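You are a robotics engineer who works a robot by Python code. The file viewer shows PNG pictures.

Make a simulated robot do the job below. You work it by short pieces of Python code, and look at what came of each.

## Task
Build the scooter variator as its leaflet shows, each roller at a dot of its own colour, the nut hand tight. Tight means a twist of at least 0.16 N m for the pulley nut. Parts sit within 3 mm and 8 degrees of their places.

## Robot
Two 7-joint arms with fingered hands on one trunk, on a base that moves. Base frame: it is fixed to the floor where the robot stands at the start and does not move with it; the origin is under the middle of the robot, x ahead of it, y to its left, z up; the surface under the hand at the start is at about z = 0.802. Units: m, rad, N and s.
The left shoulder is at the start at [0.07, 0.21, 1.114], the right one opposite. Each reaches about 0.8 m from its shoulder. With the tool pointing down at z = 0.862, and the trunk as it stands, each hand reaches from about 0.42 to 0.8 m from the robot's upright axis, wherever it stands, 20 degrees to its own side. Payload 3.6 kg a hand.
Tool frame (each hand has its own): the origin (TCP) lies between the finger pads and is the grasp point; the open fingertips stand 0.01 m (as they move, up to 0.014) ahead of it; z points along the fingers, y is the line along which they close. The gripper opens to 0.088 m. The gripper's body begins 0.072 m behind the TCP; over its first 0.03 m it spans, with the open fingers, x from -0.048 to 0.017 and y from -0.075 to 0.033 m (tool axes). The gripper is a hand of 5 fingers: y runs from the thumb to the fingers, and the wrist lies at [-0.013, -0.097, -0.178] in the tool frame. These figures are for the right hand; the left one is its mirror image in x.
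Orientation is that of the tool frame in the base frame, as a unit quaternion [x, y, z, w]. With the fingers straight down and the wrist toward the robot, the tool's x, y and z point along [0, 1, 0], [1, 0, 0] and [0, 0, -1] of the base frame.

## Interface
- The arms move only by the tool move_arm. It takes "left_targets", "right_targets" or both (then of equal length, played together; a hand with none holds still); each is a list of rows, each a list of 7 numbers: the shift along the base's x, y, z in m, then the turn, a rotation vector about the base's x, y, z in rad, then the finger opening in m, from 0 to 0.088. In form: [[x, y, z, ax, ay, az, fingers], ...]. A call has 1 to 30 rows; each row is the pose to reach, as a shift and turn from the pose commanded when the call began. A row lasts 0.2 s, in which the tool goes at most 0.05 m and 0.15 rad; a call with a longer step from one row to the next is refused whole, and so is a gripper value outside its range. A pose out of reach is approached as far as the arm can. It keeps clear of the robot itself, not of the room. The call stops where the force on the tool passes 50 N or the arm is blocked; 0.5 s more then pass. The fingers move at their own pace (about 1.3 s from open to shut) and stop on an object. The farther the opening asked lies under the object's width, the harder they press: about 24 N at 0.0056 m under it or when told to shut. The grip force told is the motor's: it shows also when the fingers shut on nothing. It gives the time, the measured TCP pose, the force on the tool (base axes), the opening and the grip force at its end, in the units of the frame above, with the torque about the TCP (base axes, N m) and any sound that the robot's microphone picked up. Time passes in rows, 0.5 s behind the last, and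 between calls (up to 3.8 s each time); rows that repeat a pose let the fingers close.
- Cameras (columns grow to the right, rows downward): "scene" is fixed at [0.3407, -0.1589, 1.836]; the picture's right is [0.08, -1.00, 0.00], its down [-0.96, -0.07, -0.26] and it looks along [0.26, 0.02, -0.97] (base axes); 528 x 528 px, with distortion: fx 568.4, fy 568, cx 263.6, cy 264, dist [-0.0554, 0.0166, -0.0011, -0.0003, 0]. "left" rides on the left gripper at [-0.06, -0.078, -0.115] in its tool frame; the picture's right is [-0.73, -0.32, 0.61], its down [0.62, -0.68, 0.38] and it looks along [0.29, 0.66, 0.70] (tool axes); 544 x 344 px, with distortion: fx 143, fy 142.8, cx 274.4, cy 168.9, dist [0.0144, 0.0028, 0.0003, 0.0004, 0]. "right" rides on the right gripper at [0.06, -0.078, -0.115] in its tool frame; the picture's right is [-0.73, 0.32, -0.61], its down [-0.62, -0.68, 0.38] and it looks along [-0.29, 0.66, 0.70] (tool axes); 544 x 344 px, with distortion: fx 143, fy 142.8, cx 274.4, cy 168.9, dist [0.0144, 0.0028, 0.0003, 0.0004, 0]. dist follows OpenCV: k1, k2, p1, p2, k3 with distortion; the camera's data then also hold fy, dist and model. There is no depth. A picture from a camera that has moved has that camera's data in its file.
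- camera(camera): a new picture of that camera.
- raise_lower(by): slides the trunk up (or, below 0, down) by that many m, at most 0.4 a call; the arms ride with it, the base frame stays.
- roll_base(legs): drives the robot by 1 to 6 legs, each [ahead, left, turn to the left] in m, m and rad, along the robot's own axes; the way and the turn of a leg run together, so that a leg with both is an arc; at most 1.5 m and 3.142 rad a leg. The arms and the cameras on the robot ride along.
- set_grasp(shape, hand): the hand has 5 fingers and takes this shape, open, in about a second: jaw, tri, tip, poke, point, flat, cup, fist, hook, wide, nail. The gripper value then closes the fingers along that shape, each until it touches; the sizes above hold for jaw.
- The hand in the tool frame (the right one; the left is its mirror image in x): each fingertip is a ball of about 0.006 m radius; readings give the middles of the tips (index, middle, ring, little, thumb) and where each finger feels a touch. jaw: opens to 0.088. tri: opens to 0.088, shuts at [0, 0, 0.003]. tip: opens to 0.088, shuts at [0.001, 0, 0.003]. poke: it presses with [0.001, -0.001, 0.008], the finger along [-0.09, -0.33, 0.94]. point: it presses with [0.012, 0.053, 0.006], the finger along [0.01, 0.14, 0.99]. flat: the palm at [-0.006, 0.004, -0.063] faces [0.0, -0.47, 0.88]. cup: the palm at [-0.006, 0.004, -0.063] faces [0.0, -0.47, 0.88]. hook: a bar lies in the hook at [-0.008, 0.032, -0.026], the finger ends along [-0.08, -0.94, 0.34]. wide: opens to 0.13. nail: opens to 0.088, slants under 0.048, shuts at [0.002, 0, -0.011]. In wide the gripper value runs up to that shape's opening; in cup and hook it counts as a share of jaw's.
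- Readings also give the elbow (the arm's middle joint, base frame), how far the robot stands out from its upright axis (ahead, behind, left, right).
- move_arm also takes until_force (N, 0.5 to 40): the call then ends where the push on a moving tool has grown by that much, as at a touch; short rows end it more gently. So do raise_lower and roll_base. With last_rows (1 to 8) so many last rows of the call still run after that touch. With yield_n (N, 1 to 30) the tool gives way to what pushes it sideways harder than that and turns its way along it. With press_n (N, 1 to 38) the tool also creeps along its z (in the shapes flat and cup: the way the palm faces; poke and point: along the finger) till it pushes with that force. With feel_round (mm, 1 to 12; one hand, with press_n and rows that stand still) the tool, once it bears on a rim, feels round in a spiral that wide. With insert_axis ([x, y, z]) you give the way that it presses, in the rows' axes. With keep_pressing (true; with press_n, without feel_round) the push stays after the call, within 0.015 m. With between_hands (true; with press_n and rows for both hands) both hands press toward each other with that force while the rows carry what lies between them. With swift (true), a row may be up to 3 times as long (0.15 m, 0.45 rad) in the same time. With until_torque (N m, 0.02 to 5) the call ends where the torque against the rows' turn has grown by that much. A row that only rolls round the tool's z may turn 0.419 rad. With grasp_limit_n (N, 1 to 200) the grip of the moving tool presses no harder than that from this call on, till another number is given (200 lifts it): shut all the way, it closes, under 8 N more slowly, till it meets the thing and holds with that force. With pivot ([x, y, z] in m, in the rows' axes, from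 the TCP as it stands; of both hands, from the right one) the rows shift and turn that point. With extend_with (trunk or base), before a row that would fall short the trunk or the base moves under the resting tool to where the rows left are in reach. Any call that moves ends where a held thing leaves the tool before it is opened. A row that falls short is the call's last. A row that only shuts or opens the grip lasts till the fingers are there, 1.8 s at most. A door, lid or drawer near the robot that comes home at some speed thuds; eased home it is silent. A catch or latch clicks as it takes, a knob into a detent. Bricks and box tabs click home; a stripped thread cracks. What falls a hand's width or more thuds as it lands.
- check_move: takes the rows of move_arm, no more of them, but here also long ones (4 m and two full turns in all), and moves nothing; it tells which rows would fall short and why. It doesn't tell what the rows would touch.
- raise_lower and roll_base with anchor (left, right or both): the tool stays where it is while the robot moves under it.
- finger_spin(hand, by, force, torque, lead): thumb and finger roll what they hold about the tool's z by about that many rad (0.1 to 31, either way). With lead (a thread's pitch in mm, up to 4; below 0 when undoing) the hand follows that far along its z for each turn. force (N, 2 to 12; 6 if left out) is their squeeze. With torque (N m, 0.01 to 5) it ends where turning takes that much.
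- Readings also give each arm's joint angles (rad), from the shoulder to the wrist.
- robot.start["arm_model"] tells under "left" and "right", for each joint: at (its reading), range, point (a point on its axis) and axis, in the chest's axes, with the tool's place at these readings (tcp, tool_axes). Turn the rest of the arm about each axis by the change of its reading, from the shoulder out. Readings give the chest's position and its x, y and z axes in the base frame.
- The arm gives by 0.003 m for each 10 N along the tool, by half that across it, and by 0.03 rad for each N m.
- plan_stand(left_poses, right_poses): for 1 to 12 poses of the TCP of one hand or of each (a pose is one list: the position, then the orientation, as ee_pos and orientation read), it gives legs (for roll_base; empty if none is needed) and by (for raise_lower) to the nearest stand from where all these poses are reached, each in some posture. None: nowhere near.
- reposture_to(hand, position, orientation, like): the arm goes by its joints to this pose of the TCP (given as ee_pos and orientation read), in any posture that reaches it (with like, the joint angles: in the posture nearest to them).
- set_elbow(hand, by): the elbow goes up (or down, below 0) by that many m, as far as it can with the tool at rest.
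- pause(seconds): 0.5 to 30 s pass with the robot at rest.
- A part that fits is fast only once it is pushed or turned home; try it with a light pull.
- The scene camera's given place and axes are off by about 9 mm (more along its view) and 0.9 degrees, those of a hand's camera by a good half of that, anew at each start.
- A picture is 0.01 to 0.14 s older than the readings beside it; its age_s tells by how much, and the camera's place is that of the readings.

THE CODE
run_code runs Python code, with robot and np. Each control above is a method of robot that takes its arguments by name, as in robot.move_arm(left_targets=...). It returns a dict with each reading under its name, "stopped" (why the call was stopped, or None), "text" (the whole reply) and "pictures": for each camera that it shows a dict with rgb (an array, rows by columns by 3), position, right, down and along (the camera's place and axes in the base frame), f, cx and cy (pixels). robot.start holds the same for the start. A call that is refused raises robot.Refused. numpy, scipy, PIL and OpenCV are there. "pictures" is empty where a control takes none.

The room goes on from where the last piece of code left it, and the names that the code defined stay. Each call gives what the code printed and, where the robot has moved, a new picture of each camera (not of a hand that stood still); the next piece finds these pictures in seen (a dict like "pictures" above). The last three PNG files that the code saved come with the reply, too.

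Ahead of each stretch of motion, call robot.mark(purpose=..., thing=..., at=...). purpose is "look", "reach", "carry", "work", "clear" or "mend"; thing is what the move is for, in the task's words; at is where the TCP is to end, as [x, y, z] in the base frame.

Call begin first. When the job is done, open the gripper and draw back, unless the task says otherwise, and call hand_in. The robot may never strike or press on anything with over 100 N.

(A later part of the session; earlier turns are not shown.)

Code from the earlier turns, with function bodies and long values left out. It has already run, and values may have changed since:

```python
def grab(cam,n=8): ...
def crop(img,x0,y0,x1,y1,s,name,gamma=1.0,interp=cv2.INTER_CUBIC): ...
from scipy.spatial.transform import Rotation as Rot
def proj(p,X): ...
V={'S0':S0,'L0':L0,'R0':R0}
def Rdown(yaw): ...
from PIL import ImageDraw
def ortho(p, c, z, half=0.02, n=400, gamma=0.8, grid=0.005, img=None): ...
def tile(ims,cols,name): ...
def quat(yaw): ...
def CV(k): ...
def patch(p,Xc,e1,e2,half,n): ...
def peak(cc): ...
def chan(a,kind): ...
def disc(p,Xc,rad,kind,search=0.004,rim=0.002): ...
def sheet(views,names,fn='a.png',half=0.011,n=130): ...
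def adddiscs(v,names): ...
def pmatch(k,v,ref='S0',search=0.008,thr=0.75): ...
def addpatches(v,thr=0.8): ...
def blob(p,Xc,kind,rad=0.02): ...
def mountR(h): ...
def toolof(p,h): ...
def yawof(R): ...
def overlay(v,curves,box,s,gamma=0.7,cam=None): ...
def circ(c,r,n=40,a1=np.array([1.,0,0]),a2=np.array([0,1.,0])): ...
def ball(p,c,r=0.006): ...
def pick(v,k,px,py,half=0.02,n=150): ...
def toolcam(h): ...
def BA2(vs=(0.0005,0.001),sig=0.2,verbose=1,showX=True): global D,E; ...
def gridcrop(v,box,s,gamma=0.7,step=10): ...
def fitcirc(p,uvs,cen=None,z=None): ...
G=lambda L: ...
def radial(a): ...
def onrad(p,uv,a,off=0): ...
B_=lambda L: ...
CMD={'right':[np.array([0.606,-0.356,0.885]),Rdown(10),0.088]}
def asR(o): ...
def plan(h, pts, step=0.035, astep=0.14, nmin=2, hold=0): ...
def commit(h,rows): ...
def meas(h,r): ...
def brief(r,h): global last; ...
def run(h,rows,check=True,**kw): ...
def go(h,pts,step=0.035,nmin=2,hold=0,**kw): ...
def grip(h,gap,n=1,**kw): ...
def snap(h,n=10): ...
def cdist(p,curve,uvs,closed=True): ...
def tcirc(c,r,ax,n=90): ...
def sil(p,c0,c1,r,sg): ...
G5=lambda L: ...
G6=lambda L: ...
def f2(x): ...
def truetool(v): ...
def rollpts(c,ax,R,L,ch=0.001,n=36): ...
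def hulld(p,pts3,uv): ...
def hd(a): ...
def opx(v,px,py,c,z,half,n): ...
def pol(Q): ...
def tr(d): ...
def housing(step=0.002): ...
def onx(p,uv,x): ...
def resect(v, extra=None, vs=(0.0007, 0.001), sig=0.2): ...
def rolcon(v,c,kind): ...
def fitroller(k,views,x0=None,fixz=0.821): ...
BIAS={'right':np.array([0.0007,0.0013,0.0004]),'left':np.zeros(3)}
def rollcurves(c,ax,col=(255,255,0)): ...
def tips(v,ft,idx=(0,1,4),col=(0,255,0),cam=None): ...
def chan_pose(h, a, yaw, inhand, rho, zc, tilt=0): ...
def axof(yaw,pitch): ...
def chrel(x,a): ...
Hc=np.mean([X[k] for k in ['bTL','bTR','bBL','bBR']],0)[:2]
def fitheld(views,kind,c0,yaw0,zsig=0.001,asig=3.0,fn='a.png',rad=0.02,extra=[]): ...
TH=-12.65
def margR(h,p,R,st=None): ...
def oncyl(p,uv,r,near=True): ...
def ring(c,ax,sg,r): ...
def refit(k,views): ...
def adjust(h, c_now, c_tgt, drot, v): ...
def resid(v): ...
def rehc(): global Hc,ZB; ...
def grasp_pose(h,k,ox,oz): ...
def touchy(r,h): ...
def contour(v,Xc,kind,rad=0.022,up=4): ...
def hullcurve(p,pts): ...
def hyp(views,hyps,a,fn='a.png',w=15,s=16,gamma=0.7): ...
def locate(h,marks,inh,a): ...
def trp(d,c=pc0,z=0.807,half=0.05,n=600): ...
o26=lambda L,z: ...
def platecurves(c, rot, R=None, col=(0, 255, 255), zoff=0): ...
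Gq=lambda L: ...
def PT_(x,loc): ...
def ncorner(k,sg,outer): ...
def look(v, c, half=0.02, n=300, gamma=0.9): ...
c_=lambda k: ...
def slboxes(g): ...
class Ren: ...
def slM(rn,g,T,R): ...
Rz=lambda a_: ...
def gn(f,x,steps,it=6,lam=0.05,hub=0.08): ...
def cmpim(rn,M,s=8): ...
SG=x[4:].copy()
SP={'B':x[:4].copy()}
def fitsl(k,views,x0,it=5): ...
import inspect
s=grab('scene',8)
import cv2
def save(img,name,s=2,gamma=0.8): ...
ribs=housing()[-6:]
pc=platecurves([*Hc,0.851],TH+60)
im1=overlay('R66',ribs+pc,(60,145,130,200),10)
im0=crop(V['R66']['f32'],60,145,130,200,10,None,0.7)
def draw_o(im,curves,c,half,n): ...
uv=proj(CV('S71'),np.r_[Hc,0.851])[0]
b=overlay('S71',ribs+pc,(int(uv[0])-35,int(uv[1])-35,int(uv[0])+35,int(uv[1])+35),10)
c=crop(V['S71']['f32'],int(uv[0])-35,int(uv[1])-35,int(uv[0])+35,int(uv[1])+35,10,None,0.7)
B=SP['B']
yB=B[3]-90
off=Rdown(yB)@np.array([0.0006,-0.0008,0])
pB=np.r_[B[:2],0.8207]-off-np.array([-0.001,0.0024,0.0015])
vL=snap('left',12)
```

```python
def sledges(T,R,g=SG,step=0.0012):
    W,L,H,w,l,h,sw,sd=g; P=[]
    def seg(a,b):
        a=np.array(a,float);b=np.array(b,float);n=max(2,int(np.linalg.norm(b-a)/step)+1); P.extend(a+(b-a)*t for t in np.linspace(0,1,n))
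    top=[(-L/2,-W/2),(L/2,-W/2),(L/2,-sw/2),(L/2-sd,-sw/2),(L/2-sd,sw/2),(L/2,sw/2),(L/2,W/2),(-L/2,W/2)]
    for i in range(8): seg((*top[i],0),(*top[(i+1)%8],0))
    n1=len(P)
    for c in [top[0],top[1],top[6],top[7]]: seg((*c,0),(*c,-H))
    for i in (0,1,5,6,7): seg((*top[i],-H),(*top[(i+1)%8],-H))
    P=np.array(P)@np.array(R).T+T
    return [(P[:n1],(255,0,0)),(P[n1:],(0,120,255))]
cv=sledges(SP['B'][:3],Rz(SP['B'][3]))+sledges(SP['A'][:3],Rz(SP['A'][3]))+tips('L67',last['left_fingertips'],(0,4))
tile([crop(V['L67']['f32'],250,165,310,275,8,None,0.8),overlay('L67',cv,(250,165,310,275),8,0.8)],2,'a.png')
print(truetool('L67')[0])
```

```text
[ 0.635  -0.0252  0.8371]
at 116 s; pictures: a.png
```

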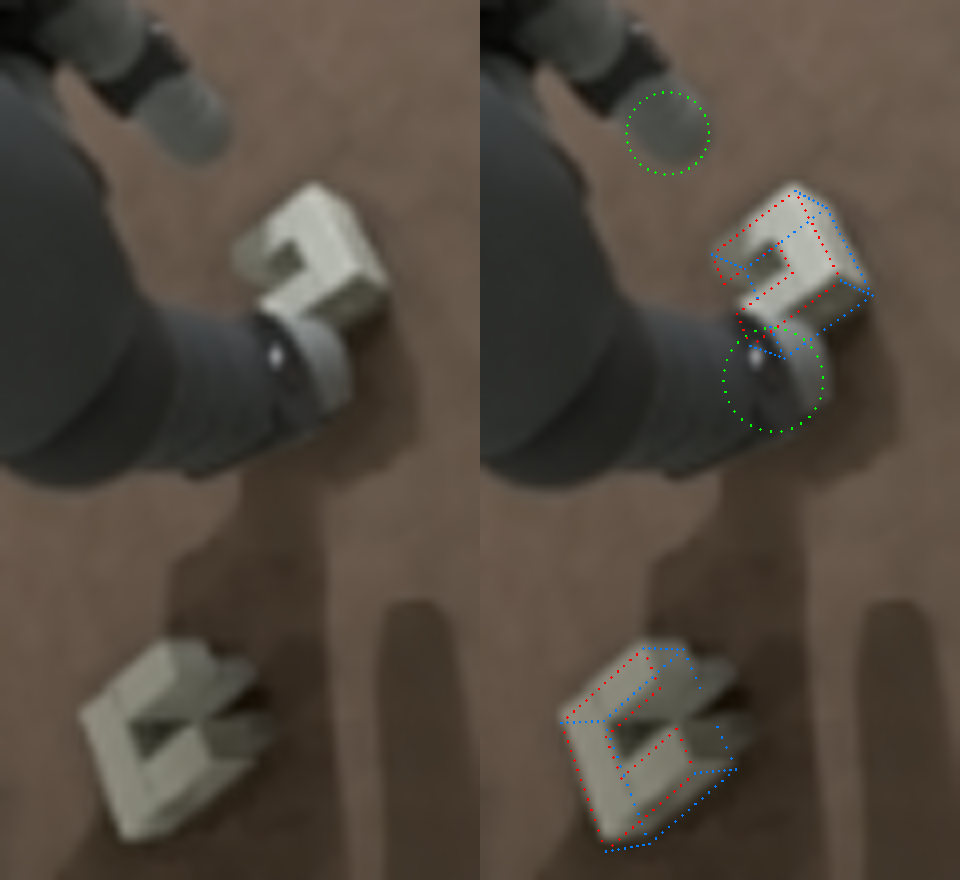

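```python
def polyocc(polys):
    def f(s):
        m=np.zeros(s.img.shape[:2],np.uint8)
        for P in polys: cv2.fillPoly(m,[np.round((np.array(P,float)-[s.x0,s.y0])*16).astype(np.int32)],1,shift=4)
        return m.astype(bool)
    return f
def fitxy(v,x0,occ=None,it=6):
    rn=Ren(v,np.r_[x0[:2],x0[2]-0.008],occ=occ)
    def f(x,st):
        M=slM(rn,SG,np.r_[x[:2],x0[2]],Rz(x[2]))
        if st: rn.setup(M)
        return rn.res(M)
    x,rms,sd=gn(f,[x0[0],x0[1],x0[3]],[3e-4,3e-4,1.5],it=it); return x,rms,sd,rn
occ=polyocc([[(260,200),(279,203),(283,203.2),(289,203.5),(293,207),(295,214),(290,225),(260,225)],[(255,160),(276,170),(280,181),(277,187),(270,187),(255,180)]])
xB,rms,sd,rnB=fitxy('L67',SP['B'],occ); print(xB,rms,sd)
xA,rms,sd,rnA=fitxy('L67',SP['A']); print(xA,rms,sd)
tile(cmpim(rnB,slM(rnB,SG,np.r_[xB[:2],0.8207],Rz(xB[2])),10)+cmpim(rnA,slM(rnA,SG,np.r_[xA[:2],0.8207],Rz(xA[2])),10),4,'a.png')
t,R=truetool('L67'); print(R.T@(np.r_[xB[:2],0.8207]-t), yawof(R))
```

```text
[  0.6347  -0.0254 -28.3665] 0.0894918925189344 [0.0001 0.0001 0.6995]
[  0.6958  -0.0085 158.378 ] 0.0678267928201991 [0.0001 0.     0.3735]
[-0.0001  0.0004  0.0164] -117.14739878489796
at 116 s; pictures: a.png
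```

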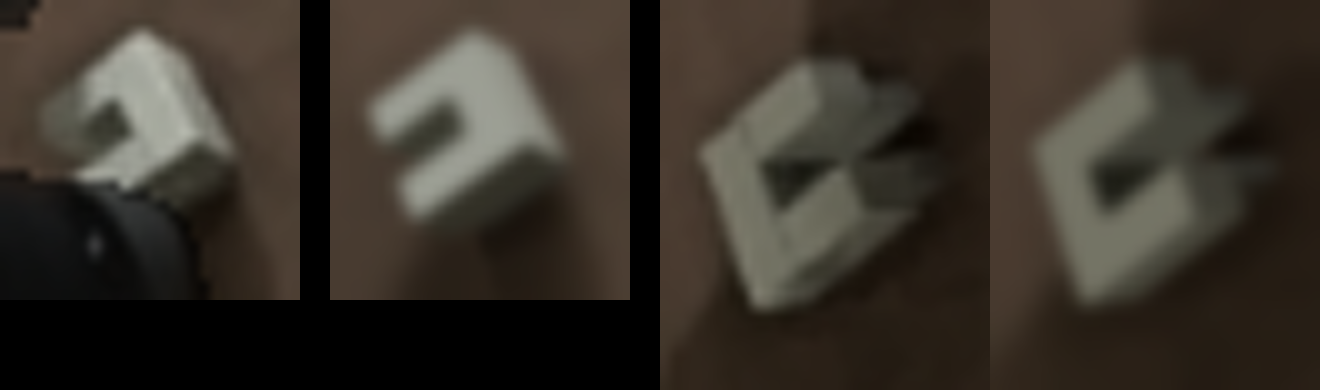

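```python
p0=CMD['left'][0].copy(); yB=-117.6
p1=p0+Rdown(yB)@np.array([-0.0006,0.0007,0.0166])
r=go('left',[(p1,yB,0.024)],step=0.008,until_force=3)
if r['stopped'] is None:
    r=grip('left',0.0,grasp_limit_n=7)
print(r['left_fingertips'])
vL=snap('left',10); print(vL)
t,R=truetool(vL); print(t)
cv=sledges(t+R@np.array([0.0005,-0.0004,-0.0002]),Rz(-28))+tips(vL,r['left_fingertips'],(0,4))
tile([crop(V[vL]['f32'],250,165,310,225,10,None,0.7),overlay(vL,cv,(250,165,310,225),10,0.7)],2,'a.png')
```

```text
t 119.8 stop None | ee [ 0.634  -0.0272  0.82  ] cam [ 0.634  -0.0272  0.82  ] cmd [ 0.6347 -0.0275  0.8196] yaw -117.7 z [ 0.008 -0.002] F [-0.3, -0.5, -0.1] T [0.02, -0.01, 0.0] gap 0.0217 grip 0.1
   > left joints allow a turn about the tool's z of: [0.524, -0.698]
t 121.7 stop None | ee [ 0.634  -0.0272  0.82  ] cam [ 0.634  -0.0272  0.82  ] cmd [ 0.6347 -0.0275  0.8196] yaw -117.7 z [ 0.008 -0.002] F [1.3, 1.7, 0.1] T [0.05, -0.01, 0.0] gap 0.0113 grip 7.0
   > left_mean force: [-0.03, 0.02, 0.12]
   > left_touch: [[-0.0012, 0.0086, 0.0032], -, -, -, [0.0001, -0.008, 0.003]]
   > left joints allow a turn about the tool's z of: [0.524, -0.698]
[[-0.0017, 0.0106, 0.0025], [0.0064, -0.0029, -0.046], [0.0215, -0.006, -0.0508], [0.0307, -0.0052, -0.0554], [0.0003, -0.0118, 0.0029]]
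L68
[ 0.6343 -0.0246  0.8198]
at 129 s; pictures: scene, left, a.png
```

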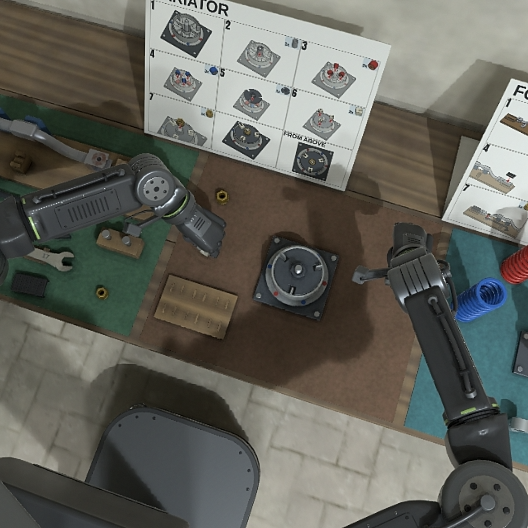

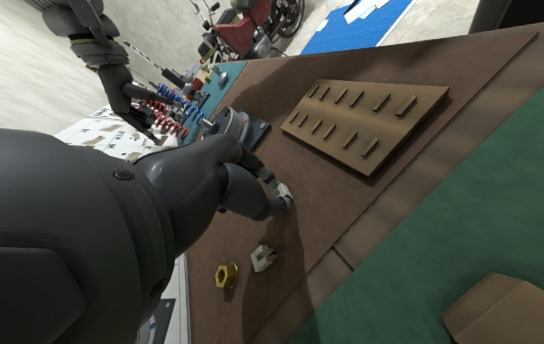

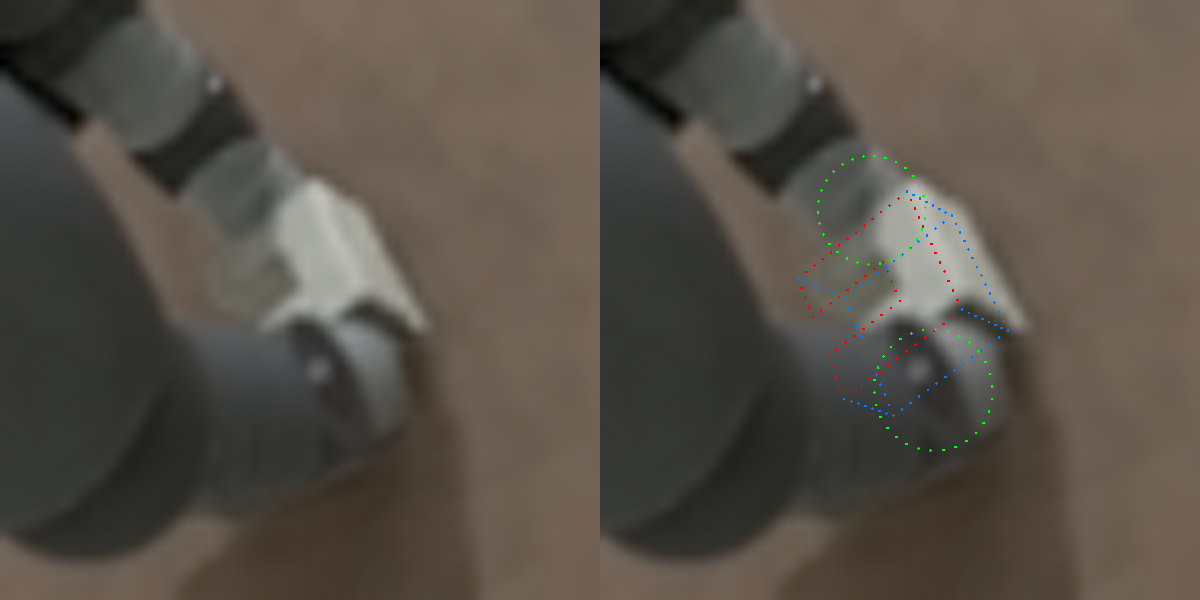

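```python
im=gridcrop('L68',(264,174,300,210),24,1.0,5)
im2=gridcrop('L67',(270,180,306,216),24,1.0,5)
tile([im,im2],2,'a.png')
```

```text
at 129 s; pictures: a.png
```

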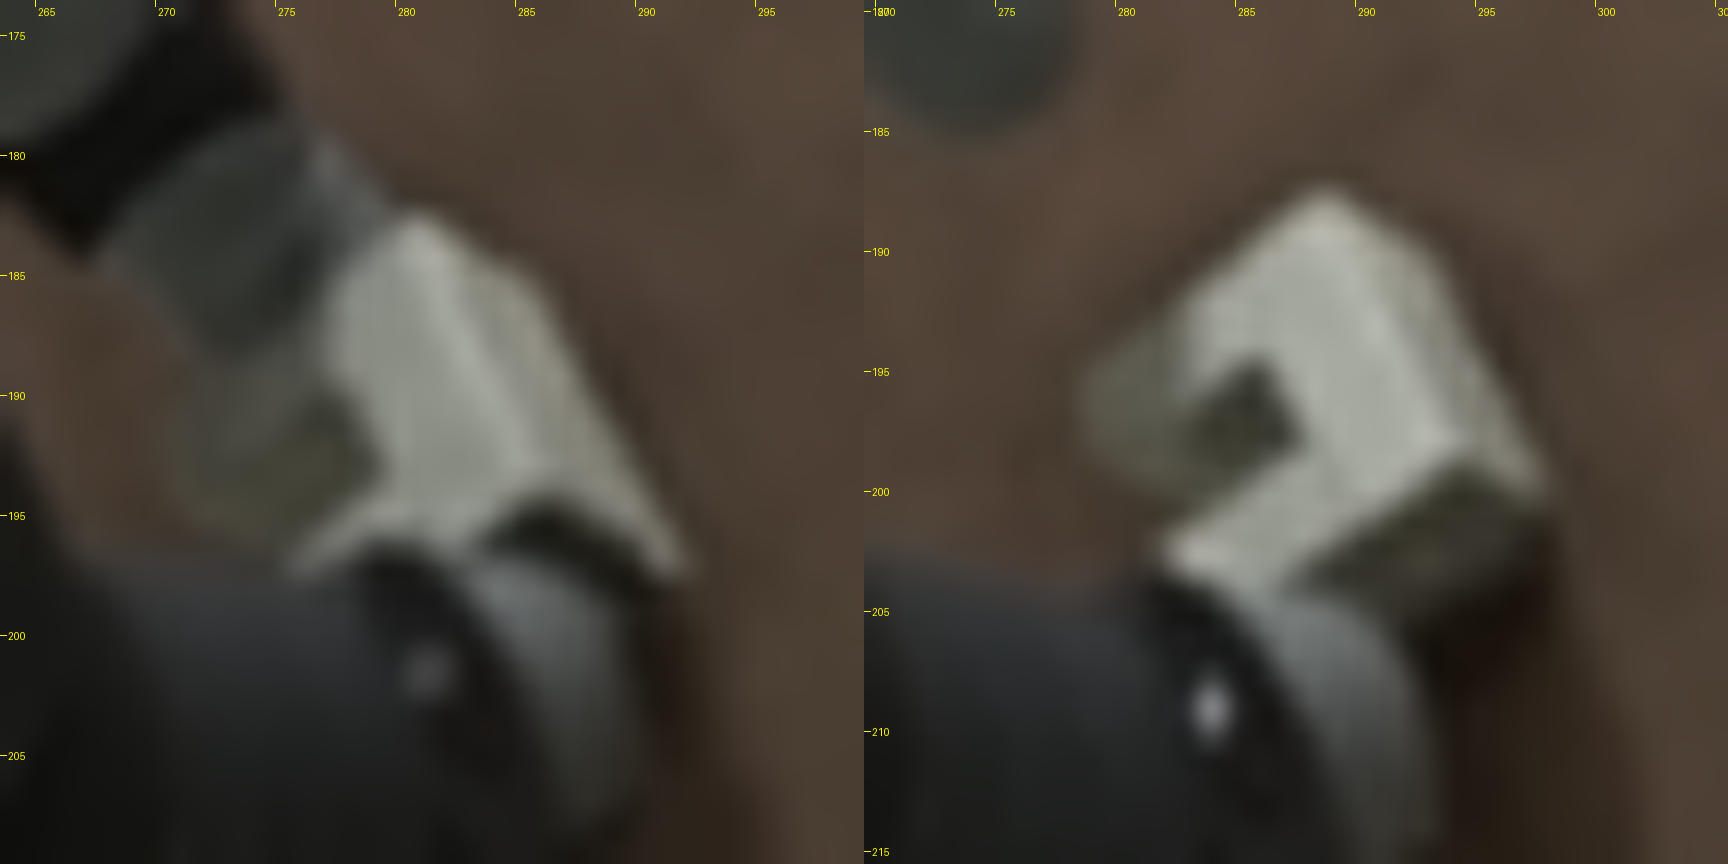

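```python
occ68=polyocc([[(255,196.5),(276,197),(278.5,195.7),(282,196.5),(286,196.3),(289.5,198.5),(292,203),(292,225),(255,225)],[(255,160),(274,172),(280.2,181),(278,184),(278,188.5),(275.5,191),(274,196.5),(255,196.5)]])
x0=np.array([0.6340,-0.0250,0.8207,-28.])
xB8,rms,sd,rnB=fitxy('L68',x0,occ68); print(xB8,rms,sd)
xA8,rms,sd,rnA=fitxy('L68',SP['A']); print(xA8,rms,sd)
t,R=truetool('L68'); print('in hand',R.T@(np.r_[xB8[:2],0.8207]-t), yawof(R))
def fit6(v,T0,R0,occ,pri=(0.002,0.0005,0.001,3,2,4),it=8,wt=0.08):
    # pose of a held slider in the tool frame (T0,R0 given in the tool frame)
    t,R=truetool(v); rn=Ren(v,t+R@(T0+R0@[0,0,-0.008]),occ=occ)
    def pose(x): return t+R@(T0+x[:3]),R@Rot.from_rotvec(np.radians(x[3:])).as_matrix()@R0
    def f(x,st):
        M=slM(rn,SG,*pose(x))
        if st: rn.setup(M)
        return np.r_[rn.res(M),x/np.array(pri)*wt*1.7]
    x,rms,sd=gn(f,np.zeros(6),[3e-4]*3+[1.5]*3,it=it)
    return T0+x[:3],Rot.from_rotvec(np.radians(x[3:])).as_matrix()@R0,x,rms,sd,rn,slM(rn,SG,*pose(x))
T0=R.T@(np.r_[xB8[:2],0.8207]-t); R0=R.T@Rz(xB8[2])
o=fit6('L68',T0,R0,occ68); print(o[0],o[2],o[3],o[4])
tile(cmpim(rnB,slM(rnB,SG,np.r_[xB8[:2],0.8207],Rz(xB8[2])),12)+cmpim(o[5],o[6],12)[1:],3,'a.png')
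```

```text
[  0.6335  -0.0244 -26.8166] 0.05862976703090127 [0.0001 0.0001 0.5325]
[  0.6941  -0.0068 159.1907] 0.05968791700633341 [0.     0.     0.3384]
in hand [-0.0007  0.0002 -0.0009] -117.8272232096775
[-0.0009  0.0001 -0.001 ] [-0.0002 -0.0001 -0.0001  1.9679  0.5075 -0.0501] 0.05720017936117666 [0.0001 0.0002 0.0003 0.7426 0.4541 0.5192]
at 129 s; pictures: a.png
```

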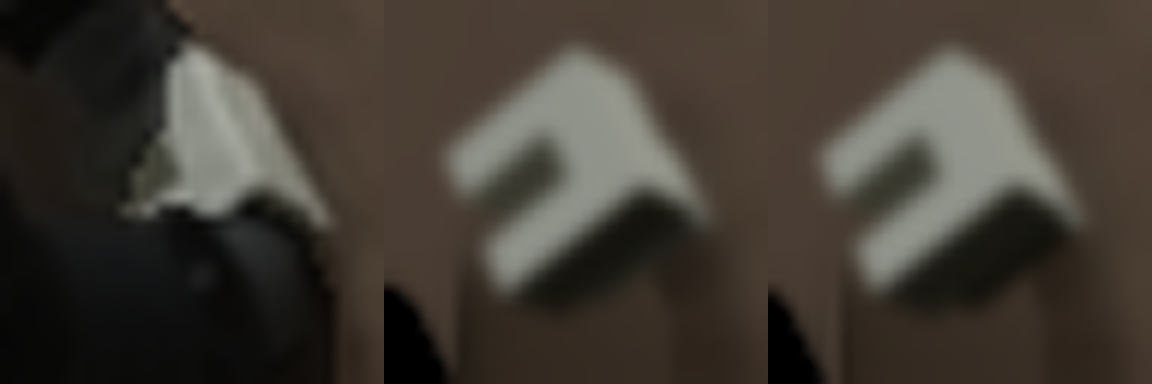

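```python
t,R=truetool('L68')
INH={'left':(np.array([-0.0002,0.0009,0.0001]),R.T@Rz(-26.9))}
def slot_pose(h,a,z,rho=0.0343,bias=None):
    Ti,Ri=INH[h]; Rt=Rz(a)@Ri.T; c=np.r_[Hc,z]+rho*radial(a)[0]
    return c-Rt@Ti-(BIAS[h] if bias is None else bias),Rt
a1=TH+60
pH,RH=slot_pose('left',a1,0.8835); RH=Rdown(yawof(RH))
pH=np.r_[Hc,0.8835]+0.0343*radial(a1)[0]-RH@INH['left'][0]-np.array([0.0002,0.0026,0.0012])
print(pH,yawof(RH))
p0=CMD['left'][0].copy()
rows=plan('left',[(p0+[0,-0.001,0.018],-117,0.0),(np.array([0.631,-0.085,0.888]),-86,0.0),(pH+[0.001,0.018,0.008],-50,0.0),(pH,RH,0.0)],step=0.03)
print(len(rows),robot.check_move(left_targets=rows.tolist())['text'][:300])
robot.mark(purpose='carry',thing='slider',at=[float(q) for q in pH-[0,0,0.023]])
r=run('left',rows)
vL=snap('left',12); print(vL,r['left_fingertips'])
save(V[vL]['rgb'],'a.png',2)
```

```text
[ 0.6228 -0.1738  0.8824] -43.57722320967748
14 every row is in reach
left fingertips at the last pose, as now bent (base frame): [[0.629, -0.181, 0.88], [0.625, -0.166, 0.932], [0.634, -0.156, 0.938], [0.64, -0.148, 0.942], [0.613, -0.165, 0.88]]
t 134.8 stop None | ee [ 0.623  -0.172   0.8839] cam [ 0.623  -0.172   0.8839] cmd [ 0.6228 -0.1738  0.8824] yaw -43.5 z [-0.001  0.006] F [-0.3, -0.4, -0.6] T [0.02, 0.02, -0.03] gap 0.0112 grip 7.3
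   > left_touch: [[-0.0009, 0.0077, 0.0027], -, -, -, [-0.0007, -0.0077, 0.0032]]
   > left joints allow a turn about the tool's z of: [1.396, -1.047]
L69 [[-0.001, 0.0119, 0.0036], [0.0068, -0.003, -0.0485], [0.0213, -0.0034, -0.0557], [0.0308, -0.0041, -0.0588], [-0.001, -0.0119, 0.003]]
at 143 s; pictures: scene, left, a.png
```

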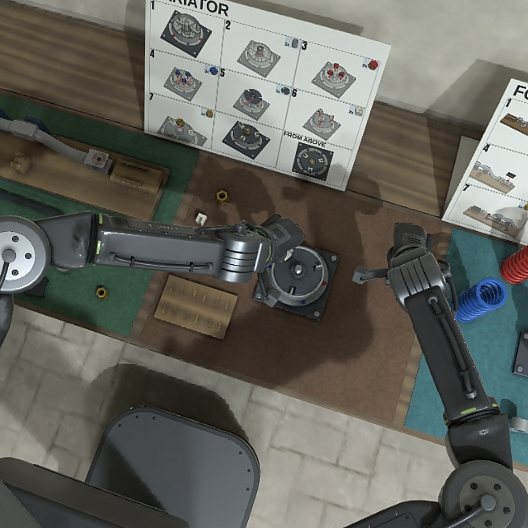

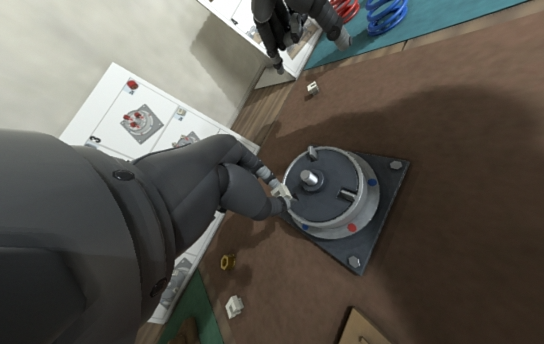

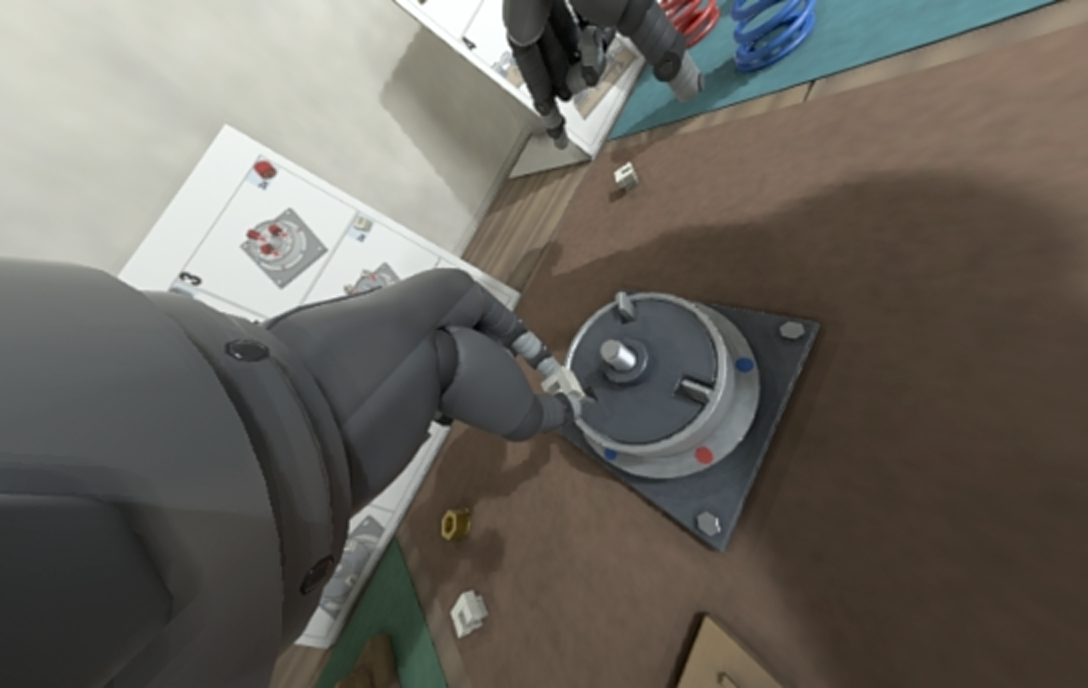

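```python
v='L69'
print(addpatches(v)); adddiscs(v,'bBL bBR dL dF dFL'); print(resect(v),resid(v))
t,R=truetool(v); print(t,yawof(R),R[:2,2])
def slstate(h,v,a):
    t,R=truetool(v); Ti,Ri=INH[h]; T=t+R@Ti; Rs=R@Ri; er,et=radial(a); O=np.r_[Hc,0]
    F=T+Rs@[0,0,-0.0174]
    print('top rho %.2f tan %.2f z %.4f | foot rho %.2f tan %.2f z %.4f | heading err %.1f'%((T-O)@er*1e3,(T-O)@et*1e3,T[2],(F-O)@er*1e3,(F-O)@et*1e3,F[2],(np.degrees(np.arctan2(Rs[1,0],Rs[0,0]))-a+180)%360-180))
    return T,Rs
T,Rs=slstate('left',v,a1)
cv=sledges(T,Rs)+ribs+pc+housing()[3:4]
tile([crop(V[v]['f32'],262,140,372,225,7,None,0.7),overlay(v,cv,(262,140,372,225),7,0.7)],2,'a.png')
tile([gridcrop('L68',(264,174,304,210),18,0.8,5),gridcrop(v,(264,174,304,210),18,0.8,5)],2,'b.png')
```

```text
['lf2', 'lf9', 'lf10']
(8, array([-0.3,  0.9,  0.7, -0.5, -0.1,  0.9]), np.float64(0.16)) {'bBL': (-0.21, 0.03), 'bBR': (0.27, 0.07), 'dL': (0.13, -0.47), 'dF': (0.04, -0.05), 'dFL': (-0.06, 0.04)}
[ 0.6221 -0.1709  0.8837] -43.58417095655559 [0.0016 0.0063]
top rho 33.89 tan 0.86 z 0.8836 | foot rho 33.87 tan 0.80 z 0.8662 | heading err -0.0
at 143 s; pictures: a.png, b.png
```

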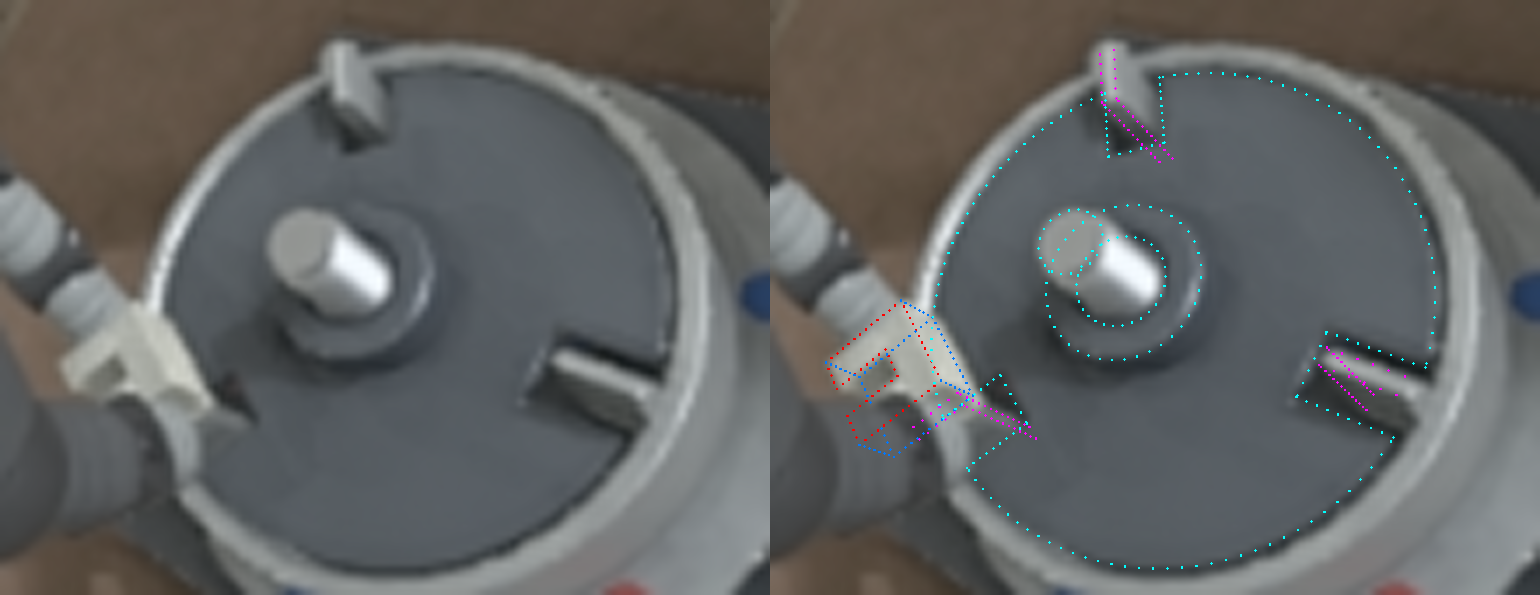

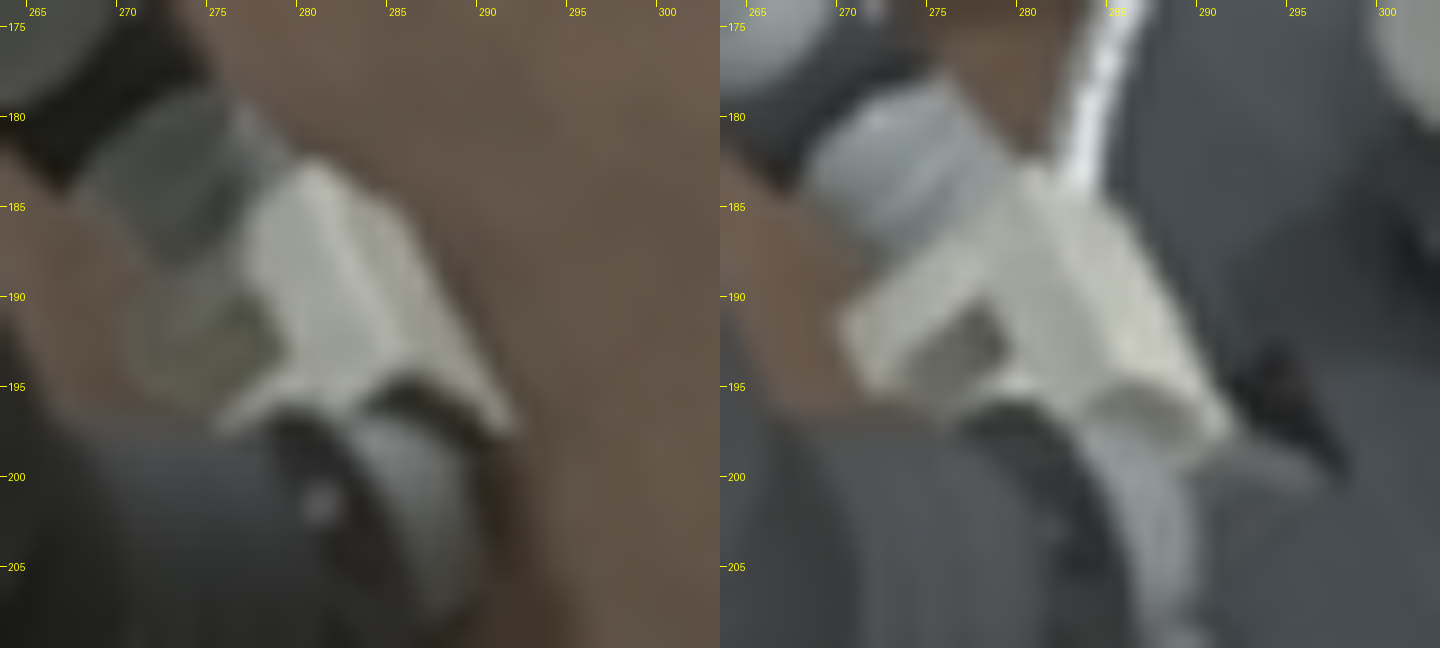

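```python
er,et=radial(a1)
p1=CMD['left'][0]+0.0003*er-0.0005*et+[0,0,-0.0038]
r=go('left',[(p1,CMD['left'][1],0.0)],step=0.004,until_force=2.5)
v=snap('left',12); print(v)
addpatches(v); adddiscs(v,'bBL bBR dL dF dFL'); print(resect(v))
T,Rs=slstate('left',v,a1)
cv=sledges(T,Rs)+ribs+pc+housing()[3:4]
tile([crop(V[v]['f32'],262,140,372,225,7,None,0.7),overlay(v,cv,(262,140,372,225),7,0.7)],2,'a.png')
```

```text
t 146.0 stop None | ee [ 0.624  -0.1735  0.8795] cam [ 0.624  -0.1735  0.8795] cmd [ 0.6234 -0.1739  0.8786] yaw -43.6 z [0.002 0.005] F [-0.6, -0.4, -0.1] T [0.0, 0.0, -0.03] gap 0.0099 grip 7.3
   > left_touch: [[-0.0007, 0.0078, 0.0032], -, -, -, [0.0002, -0.0081, 0.0035]]
   > left joints allow a turn about the tool's z of: [1.396, -1.047]
L70
(8, array([ 0.7,  0.8,  1.4, -0.5, -0.5,  0.9]), np.float64(0.16))
top rho 34.51 tan -0.57 z 0.8800 | foot rho 34.48 tan -0.63 z 0.8626 | heading err -0.0
at 154 s; pictures: scene, left, a.png
```

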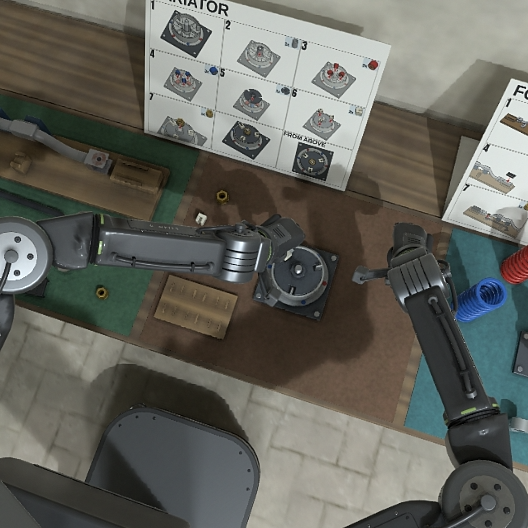

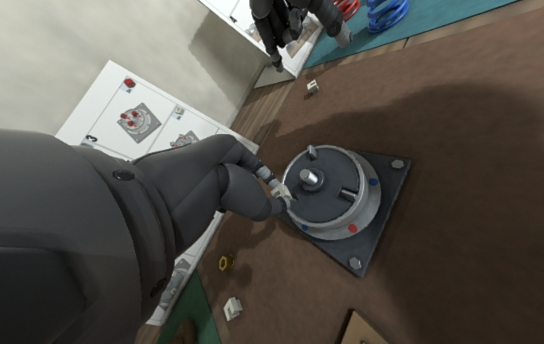

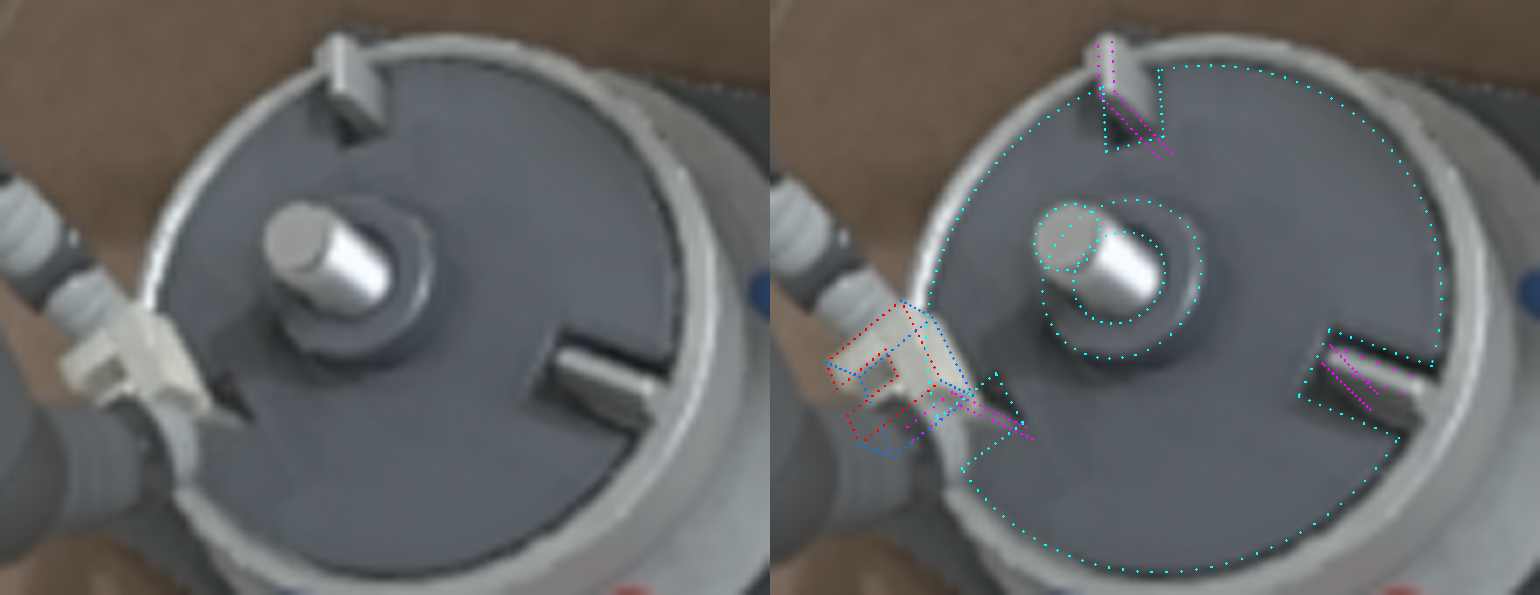

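```python
d=0.0003*et-0.0001*er
zs=[-0.001,-0.0025,-0.0045,-0.007,-0.0095,-0.0115,-0.0135,-0.016,-0.018,-0.0195,-0.0205]
rows=[[d[0],d[1],z,0,0,0,0.0] for z in zs]
pS=CMD['left'][0].copy()
r=run('left',rows,until_force=2.5)
print(r['text'][:200])
v=snap('left',12); print(v)
addpatches(v); adddiscs(v,'bBL bBR dL dF dFL'); print(resect(v))
T,Rs=slstate('left',v,a1)
cv=sledges(T,Rs)+ribs+pc+housing()[3:4]
tile([crop(V[v]['f32'],255,140,365,225,7,None,0.7),overlay(v,cv,(255,140,365,225),7,0.7)],2,'a.png')
```

```text
t 158.6 stop stopped in row 10 (left hand): the force on the tool changed by as much as was asked; the commanded pose now lies on the row's line, as far along as the tool got | ee [ 0.6237 -0.1722  0.8656] cam [ 0.6237 -0.1722  0.8656] cmd [ 0.6231 -0.1737  0.8581] yaw -43.5 z [0.002 0.005] F [0.4, -0.3, 1.6] T [0.02, 0.05, 0.01] gap 0.0127 grip 7.3
   > left_touch: [[-0.0008, 0.0078, 0.0031], -, -, -, [-0.0007, -0.0087, 0.0011]]
   > left joints allow a turn about the tool's z of: [1.222, -1.047]
   > stopped in row 10 (left hand): the force on the tool changed by as much as was asked; the commanded pose now lies on the row's line, as far along as the tool got
time: 158.6
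left_ee_pos: [0.6237, -0.1722, 0.8656]
left_orientation: [0.919, 0.395, 0.002, -0.002]
left_force: [0.4, -0.3, 1.6]
left_ft_torque: [0.02, 0.05, 0.01]
left_finger_gap: 0.0127
left_finger_f
L71
(8, array([ 1.3,  1.1,  1.9, -0.3, -1.4,  0.2]), np.float64(0.18))
top rho 34.62 tan -0.27 z 0.8661 | foot rho 34.58 tan -0.33 z 0.8487 | heading err -0.0
at 167 s; pictures: scene, left, a.png
```

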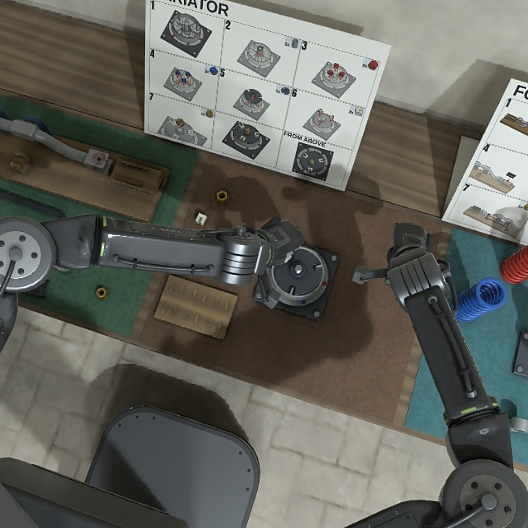

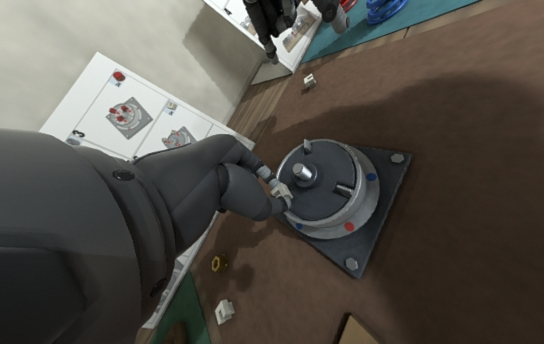

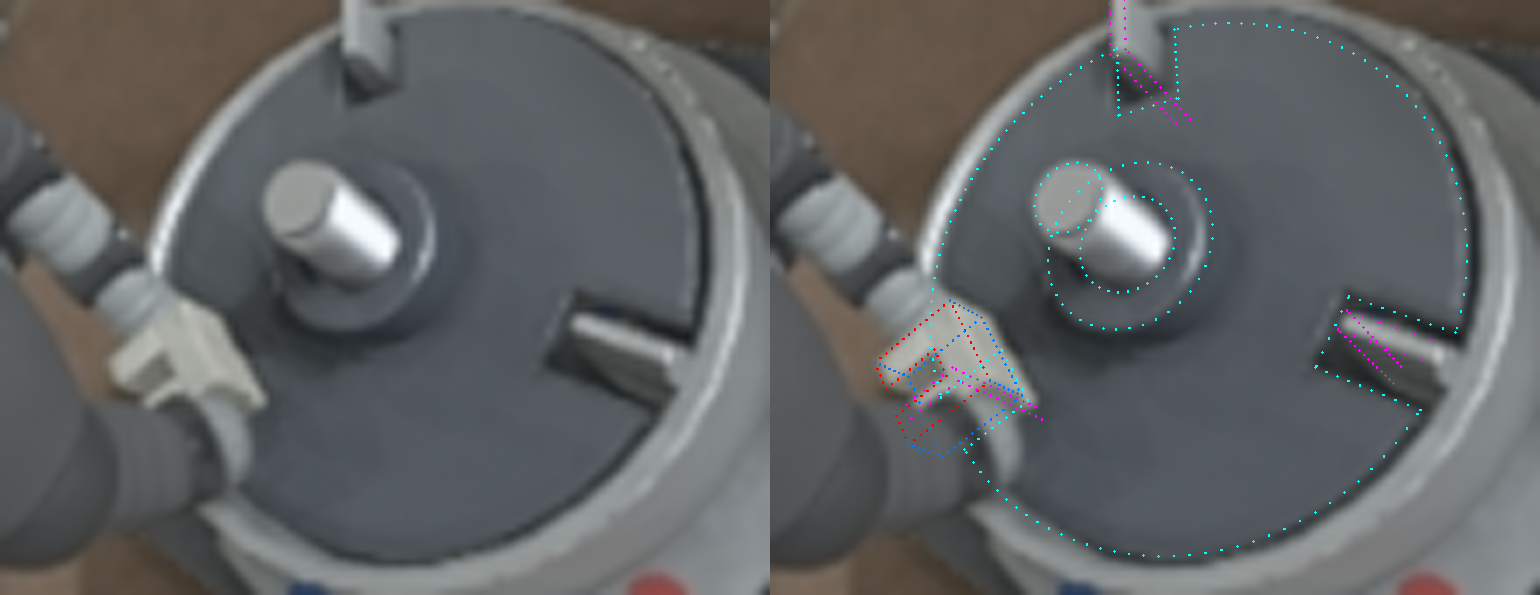

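```python
print(r['left_fingertips'])
tile([gridcrop('L70',(264,174,304,210),18,1.0,5),gridcrop('L71',(264,174,304,210),18,1.0,5)],2,'b.png')
a=V['L70']['f32'][170:215,260:305].mean(-1); b=V['L71']['f32'][170:215,260:305].mean(-1)
im=np.stack([a,b,b],-1); save(im,'a.png',18,1.0)
vR=snap('right',10); print(vR)
s=grab('scene',10); V['S72']=s
uv=proj(CV('S72'),T)[0]
tile([crop(V['S72']['f32'],int(uv[0])-25,int(uv[1])-25,int(uv[0])+25,int(uv[1])+25,12,None,0.7),crop(V[vR]['f32'],0,70,100,170,6,None,0.7)],2,'c.png')
```

```text
[[-0.001, 0.0119, 0.0036], [0.0068, -0.003, -0.0485], [0.0213, -0.0034, -0.0557], [0.0308, -0.0041, -0.0588], [-0.0011, -0.012, 0.0026]]
R72
at 180 s; pictures: b.png, a.png, c.png
```

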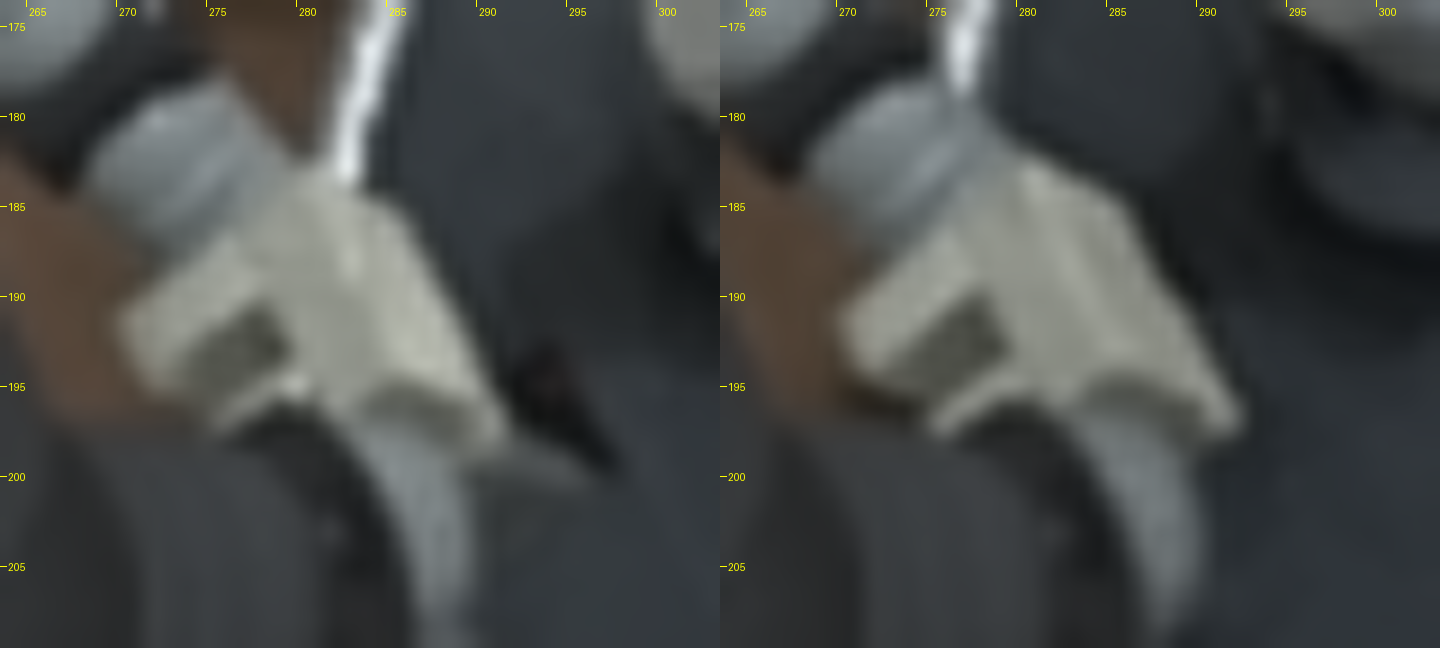

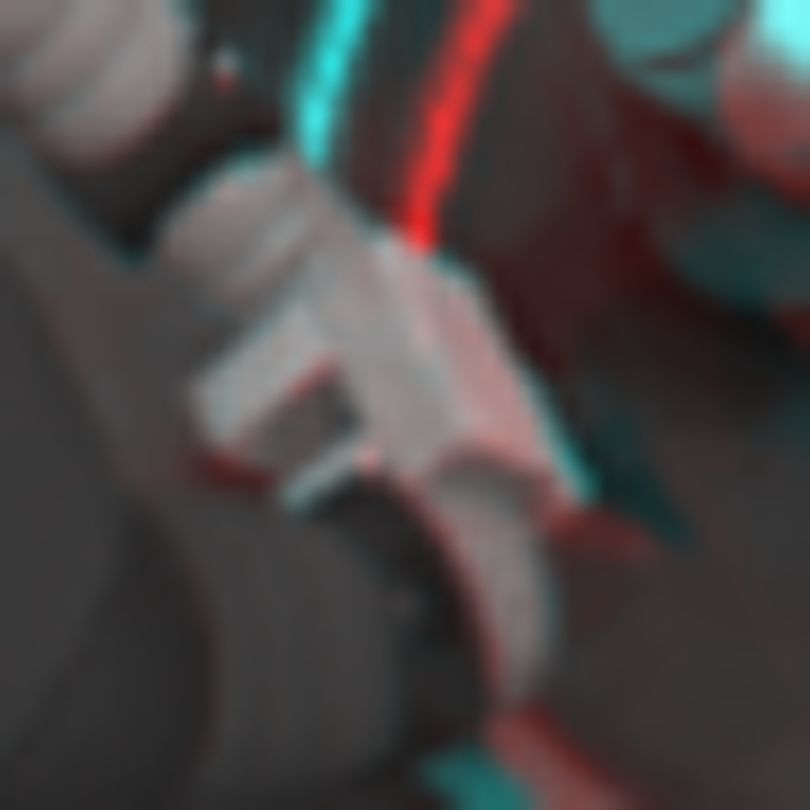

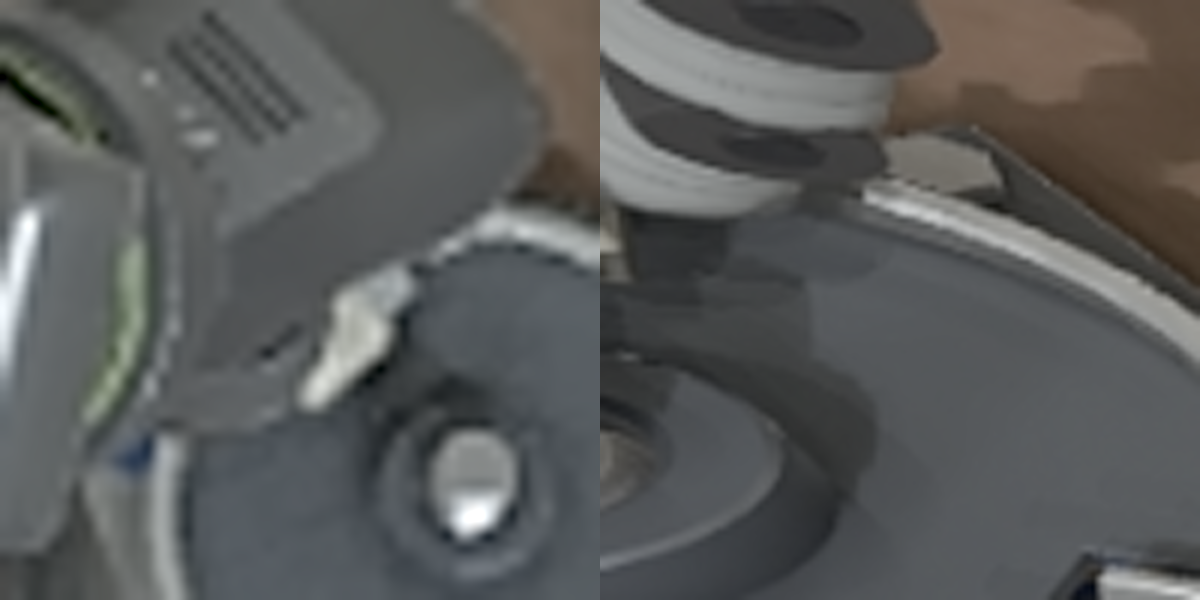

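```python
v='R72'
print(addpatches(v)); adddiscs(v,'bTR bTL dR'); print(resect(v),resid(v))
def footedges(T,R,g=SG,step=0.001):
    W,L,H,w,l,h,sw,sd=g; P=[]
    def seg(a,b):
        a=np.array(a,float);b=np.array(b,float);n=max(2,int(np.linalg.norm(b-a)/step)+1); P.extend(a+(b-a)*t for t in np.linspace(0,1,n))
    c=[(L/2-l,-w/2),(L/2,-w/2),(L/2,w/2),(L/2-l,w/2)]
    for i in range(4): seg((*c[i],-H-h),(*c[(i+1)%4],-H-h)); seg((*c[i],-H),(*c[i],-H-h))
    return [(np.array(P)@np.array(R).T+T,(255,255,0))]
cv=sledges(T,Rs)+footedges(T,Rs)+pc
box=(0,85,45,135)
tile([crop(V[v]['f32'],*box,16,None,0.6),overlay(v,cv,box,16,0.6)],2,'a.png')
uv=proj(CV('S72'),T)[0]; box=(int(uv[0])-12,int(uv[1])-10,int(uv[0])+24,int(uv[1])+26)
tile([crop(V['S72']['f32'],*box,20,None,0.7),overlay('S72',cv+housing()[3:4],box,20,0.7)],2,'b.png')
```

```text
['lf8']
(4, array([-0.5,  0.1,  0.3,  0.4,  0.2,  0.7]), np.float64(0.12)) {'bTL': (-0.26, 0.05), 'bTR': (0.01, 0.09), 'dR': (0.13, -0.11)}
at 180 s; pictures: a.png, b.png
```

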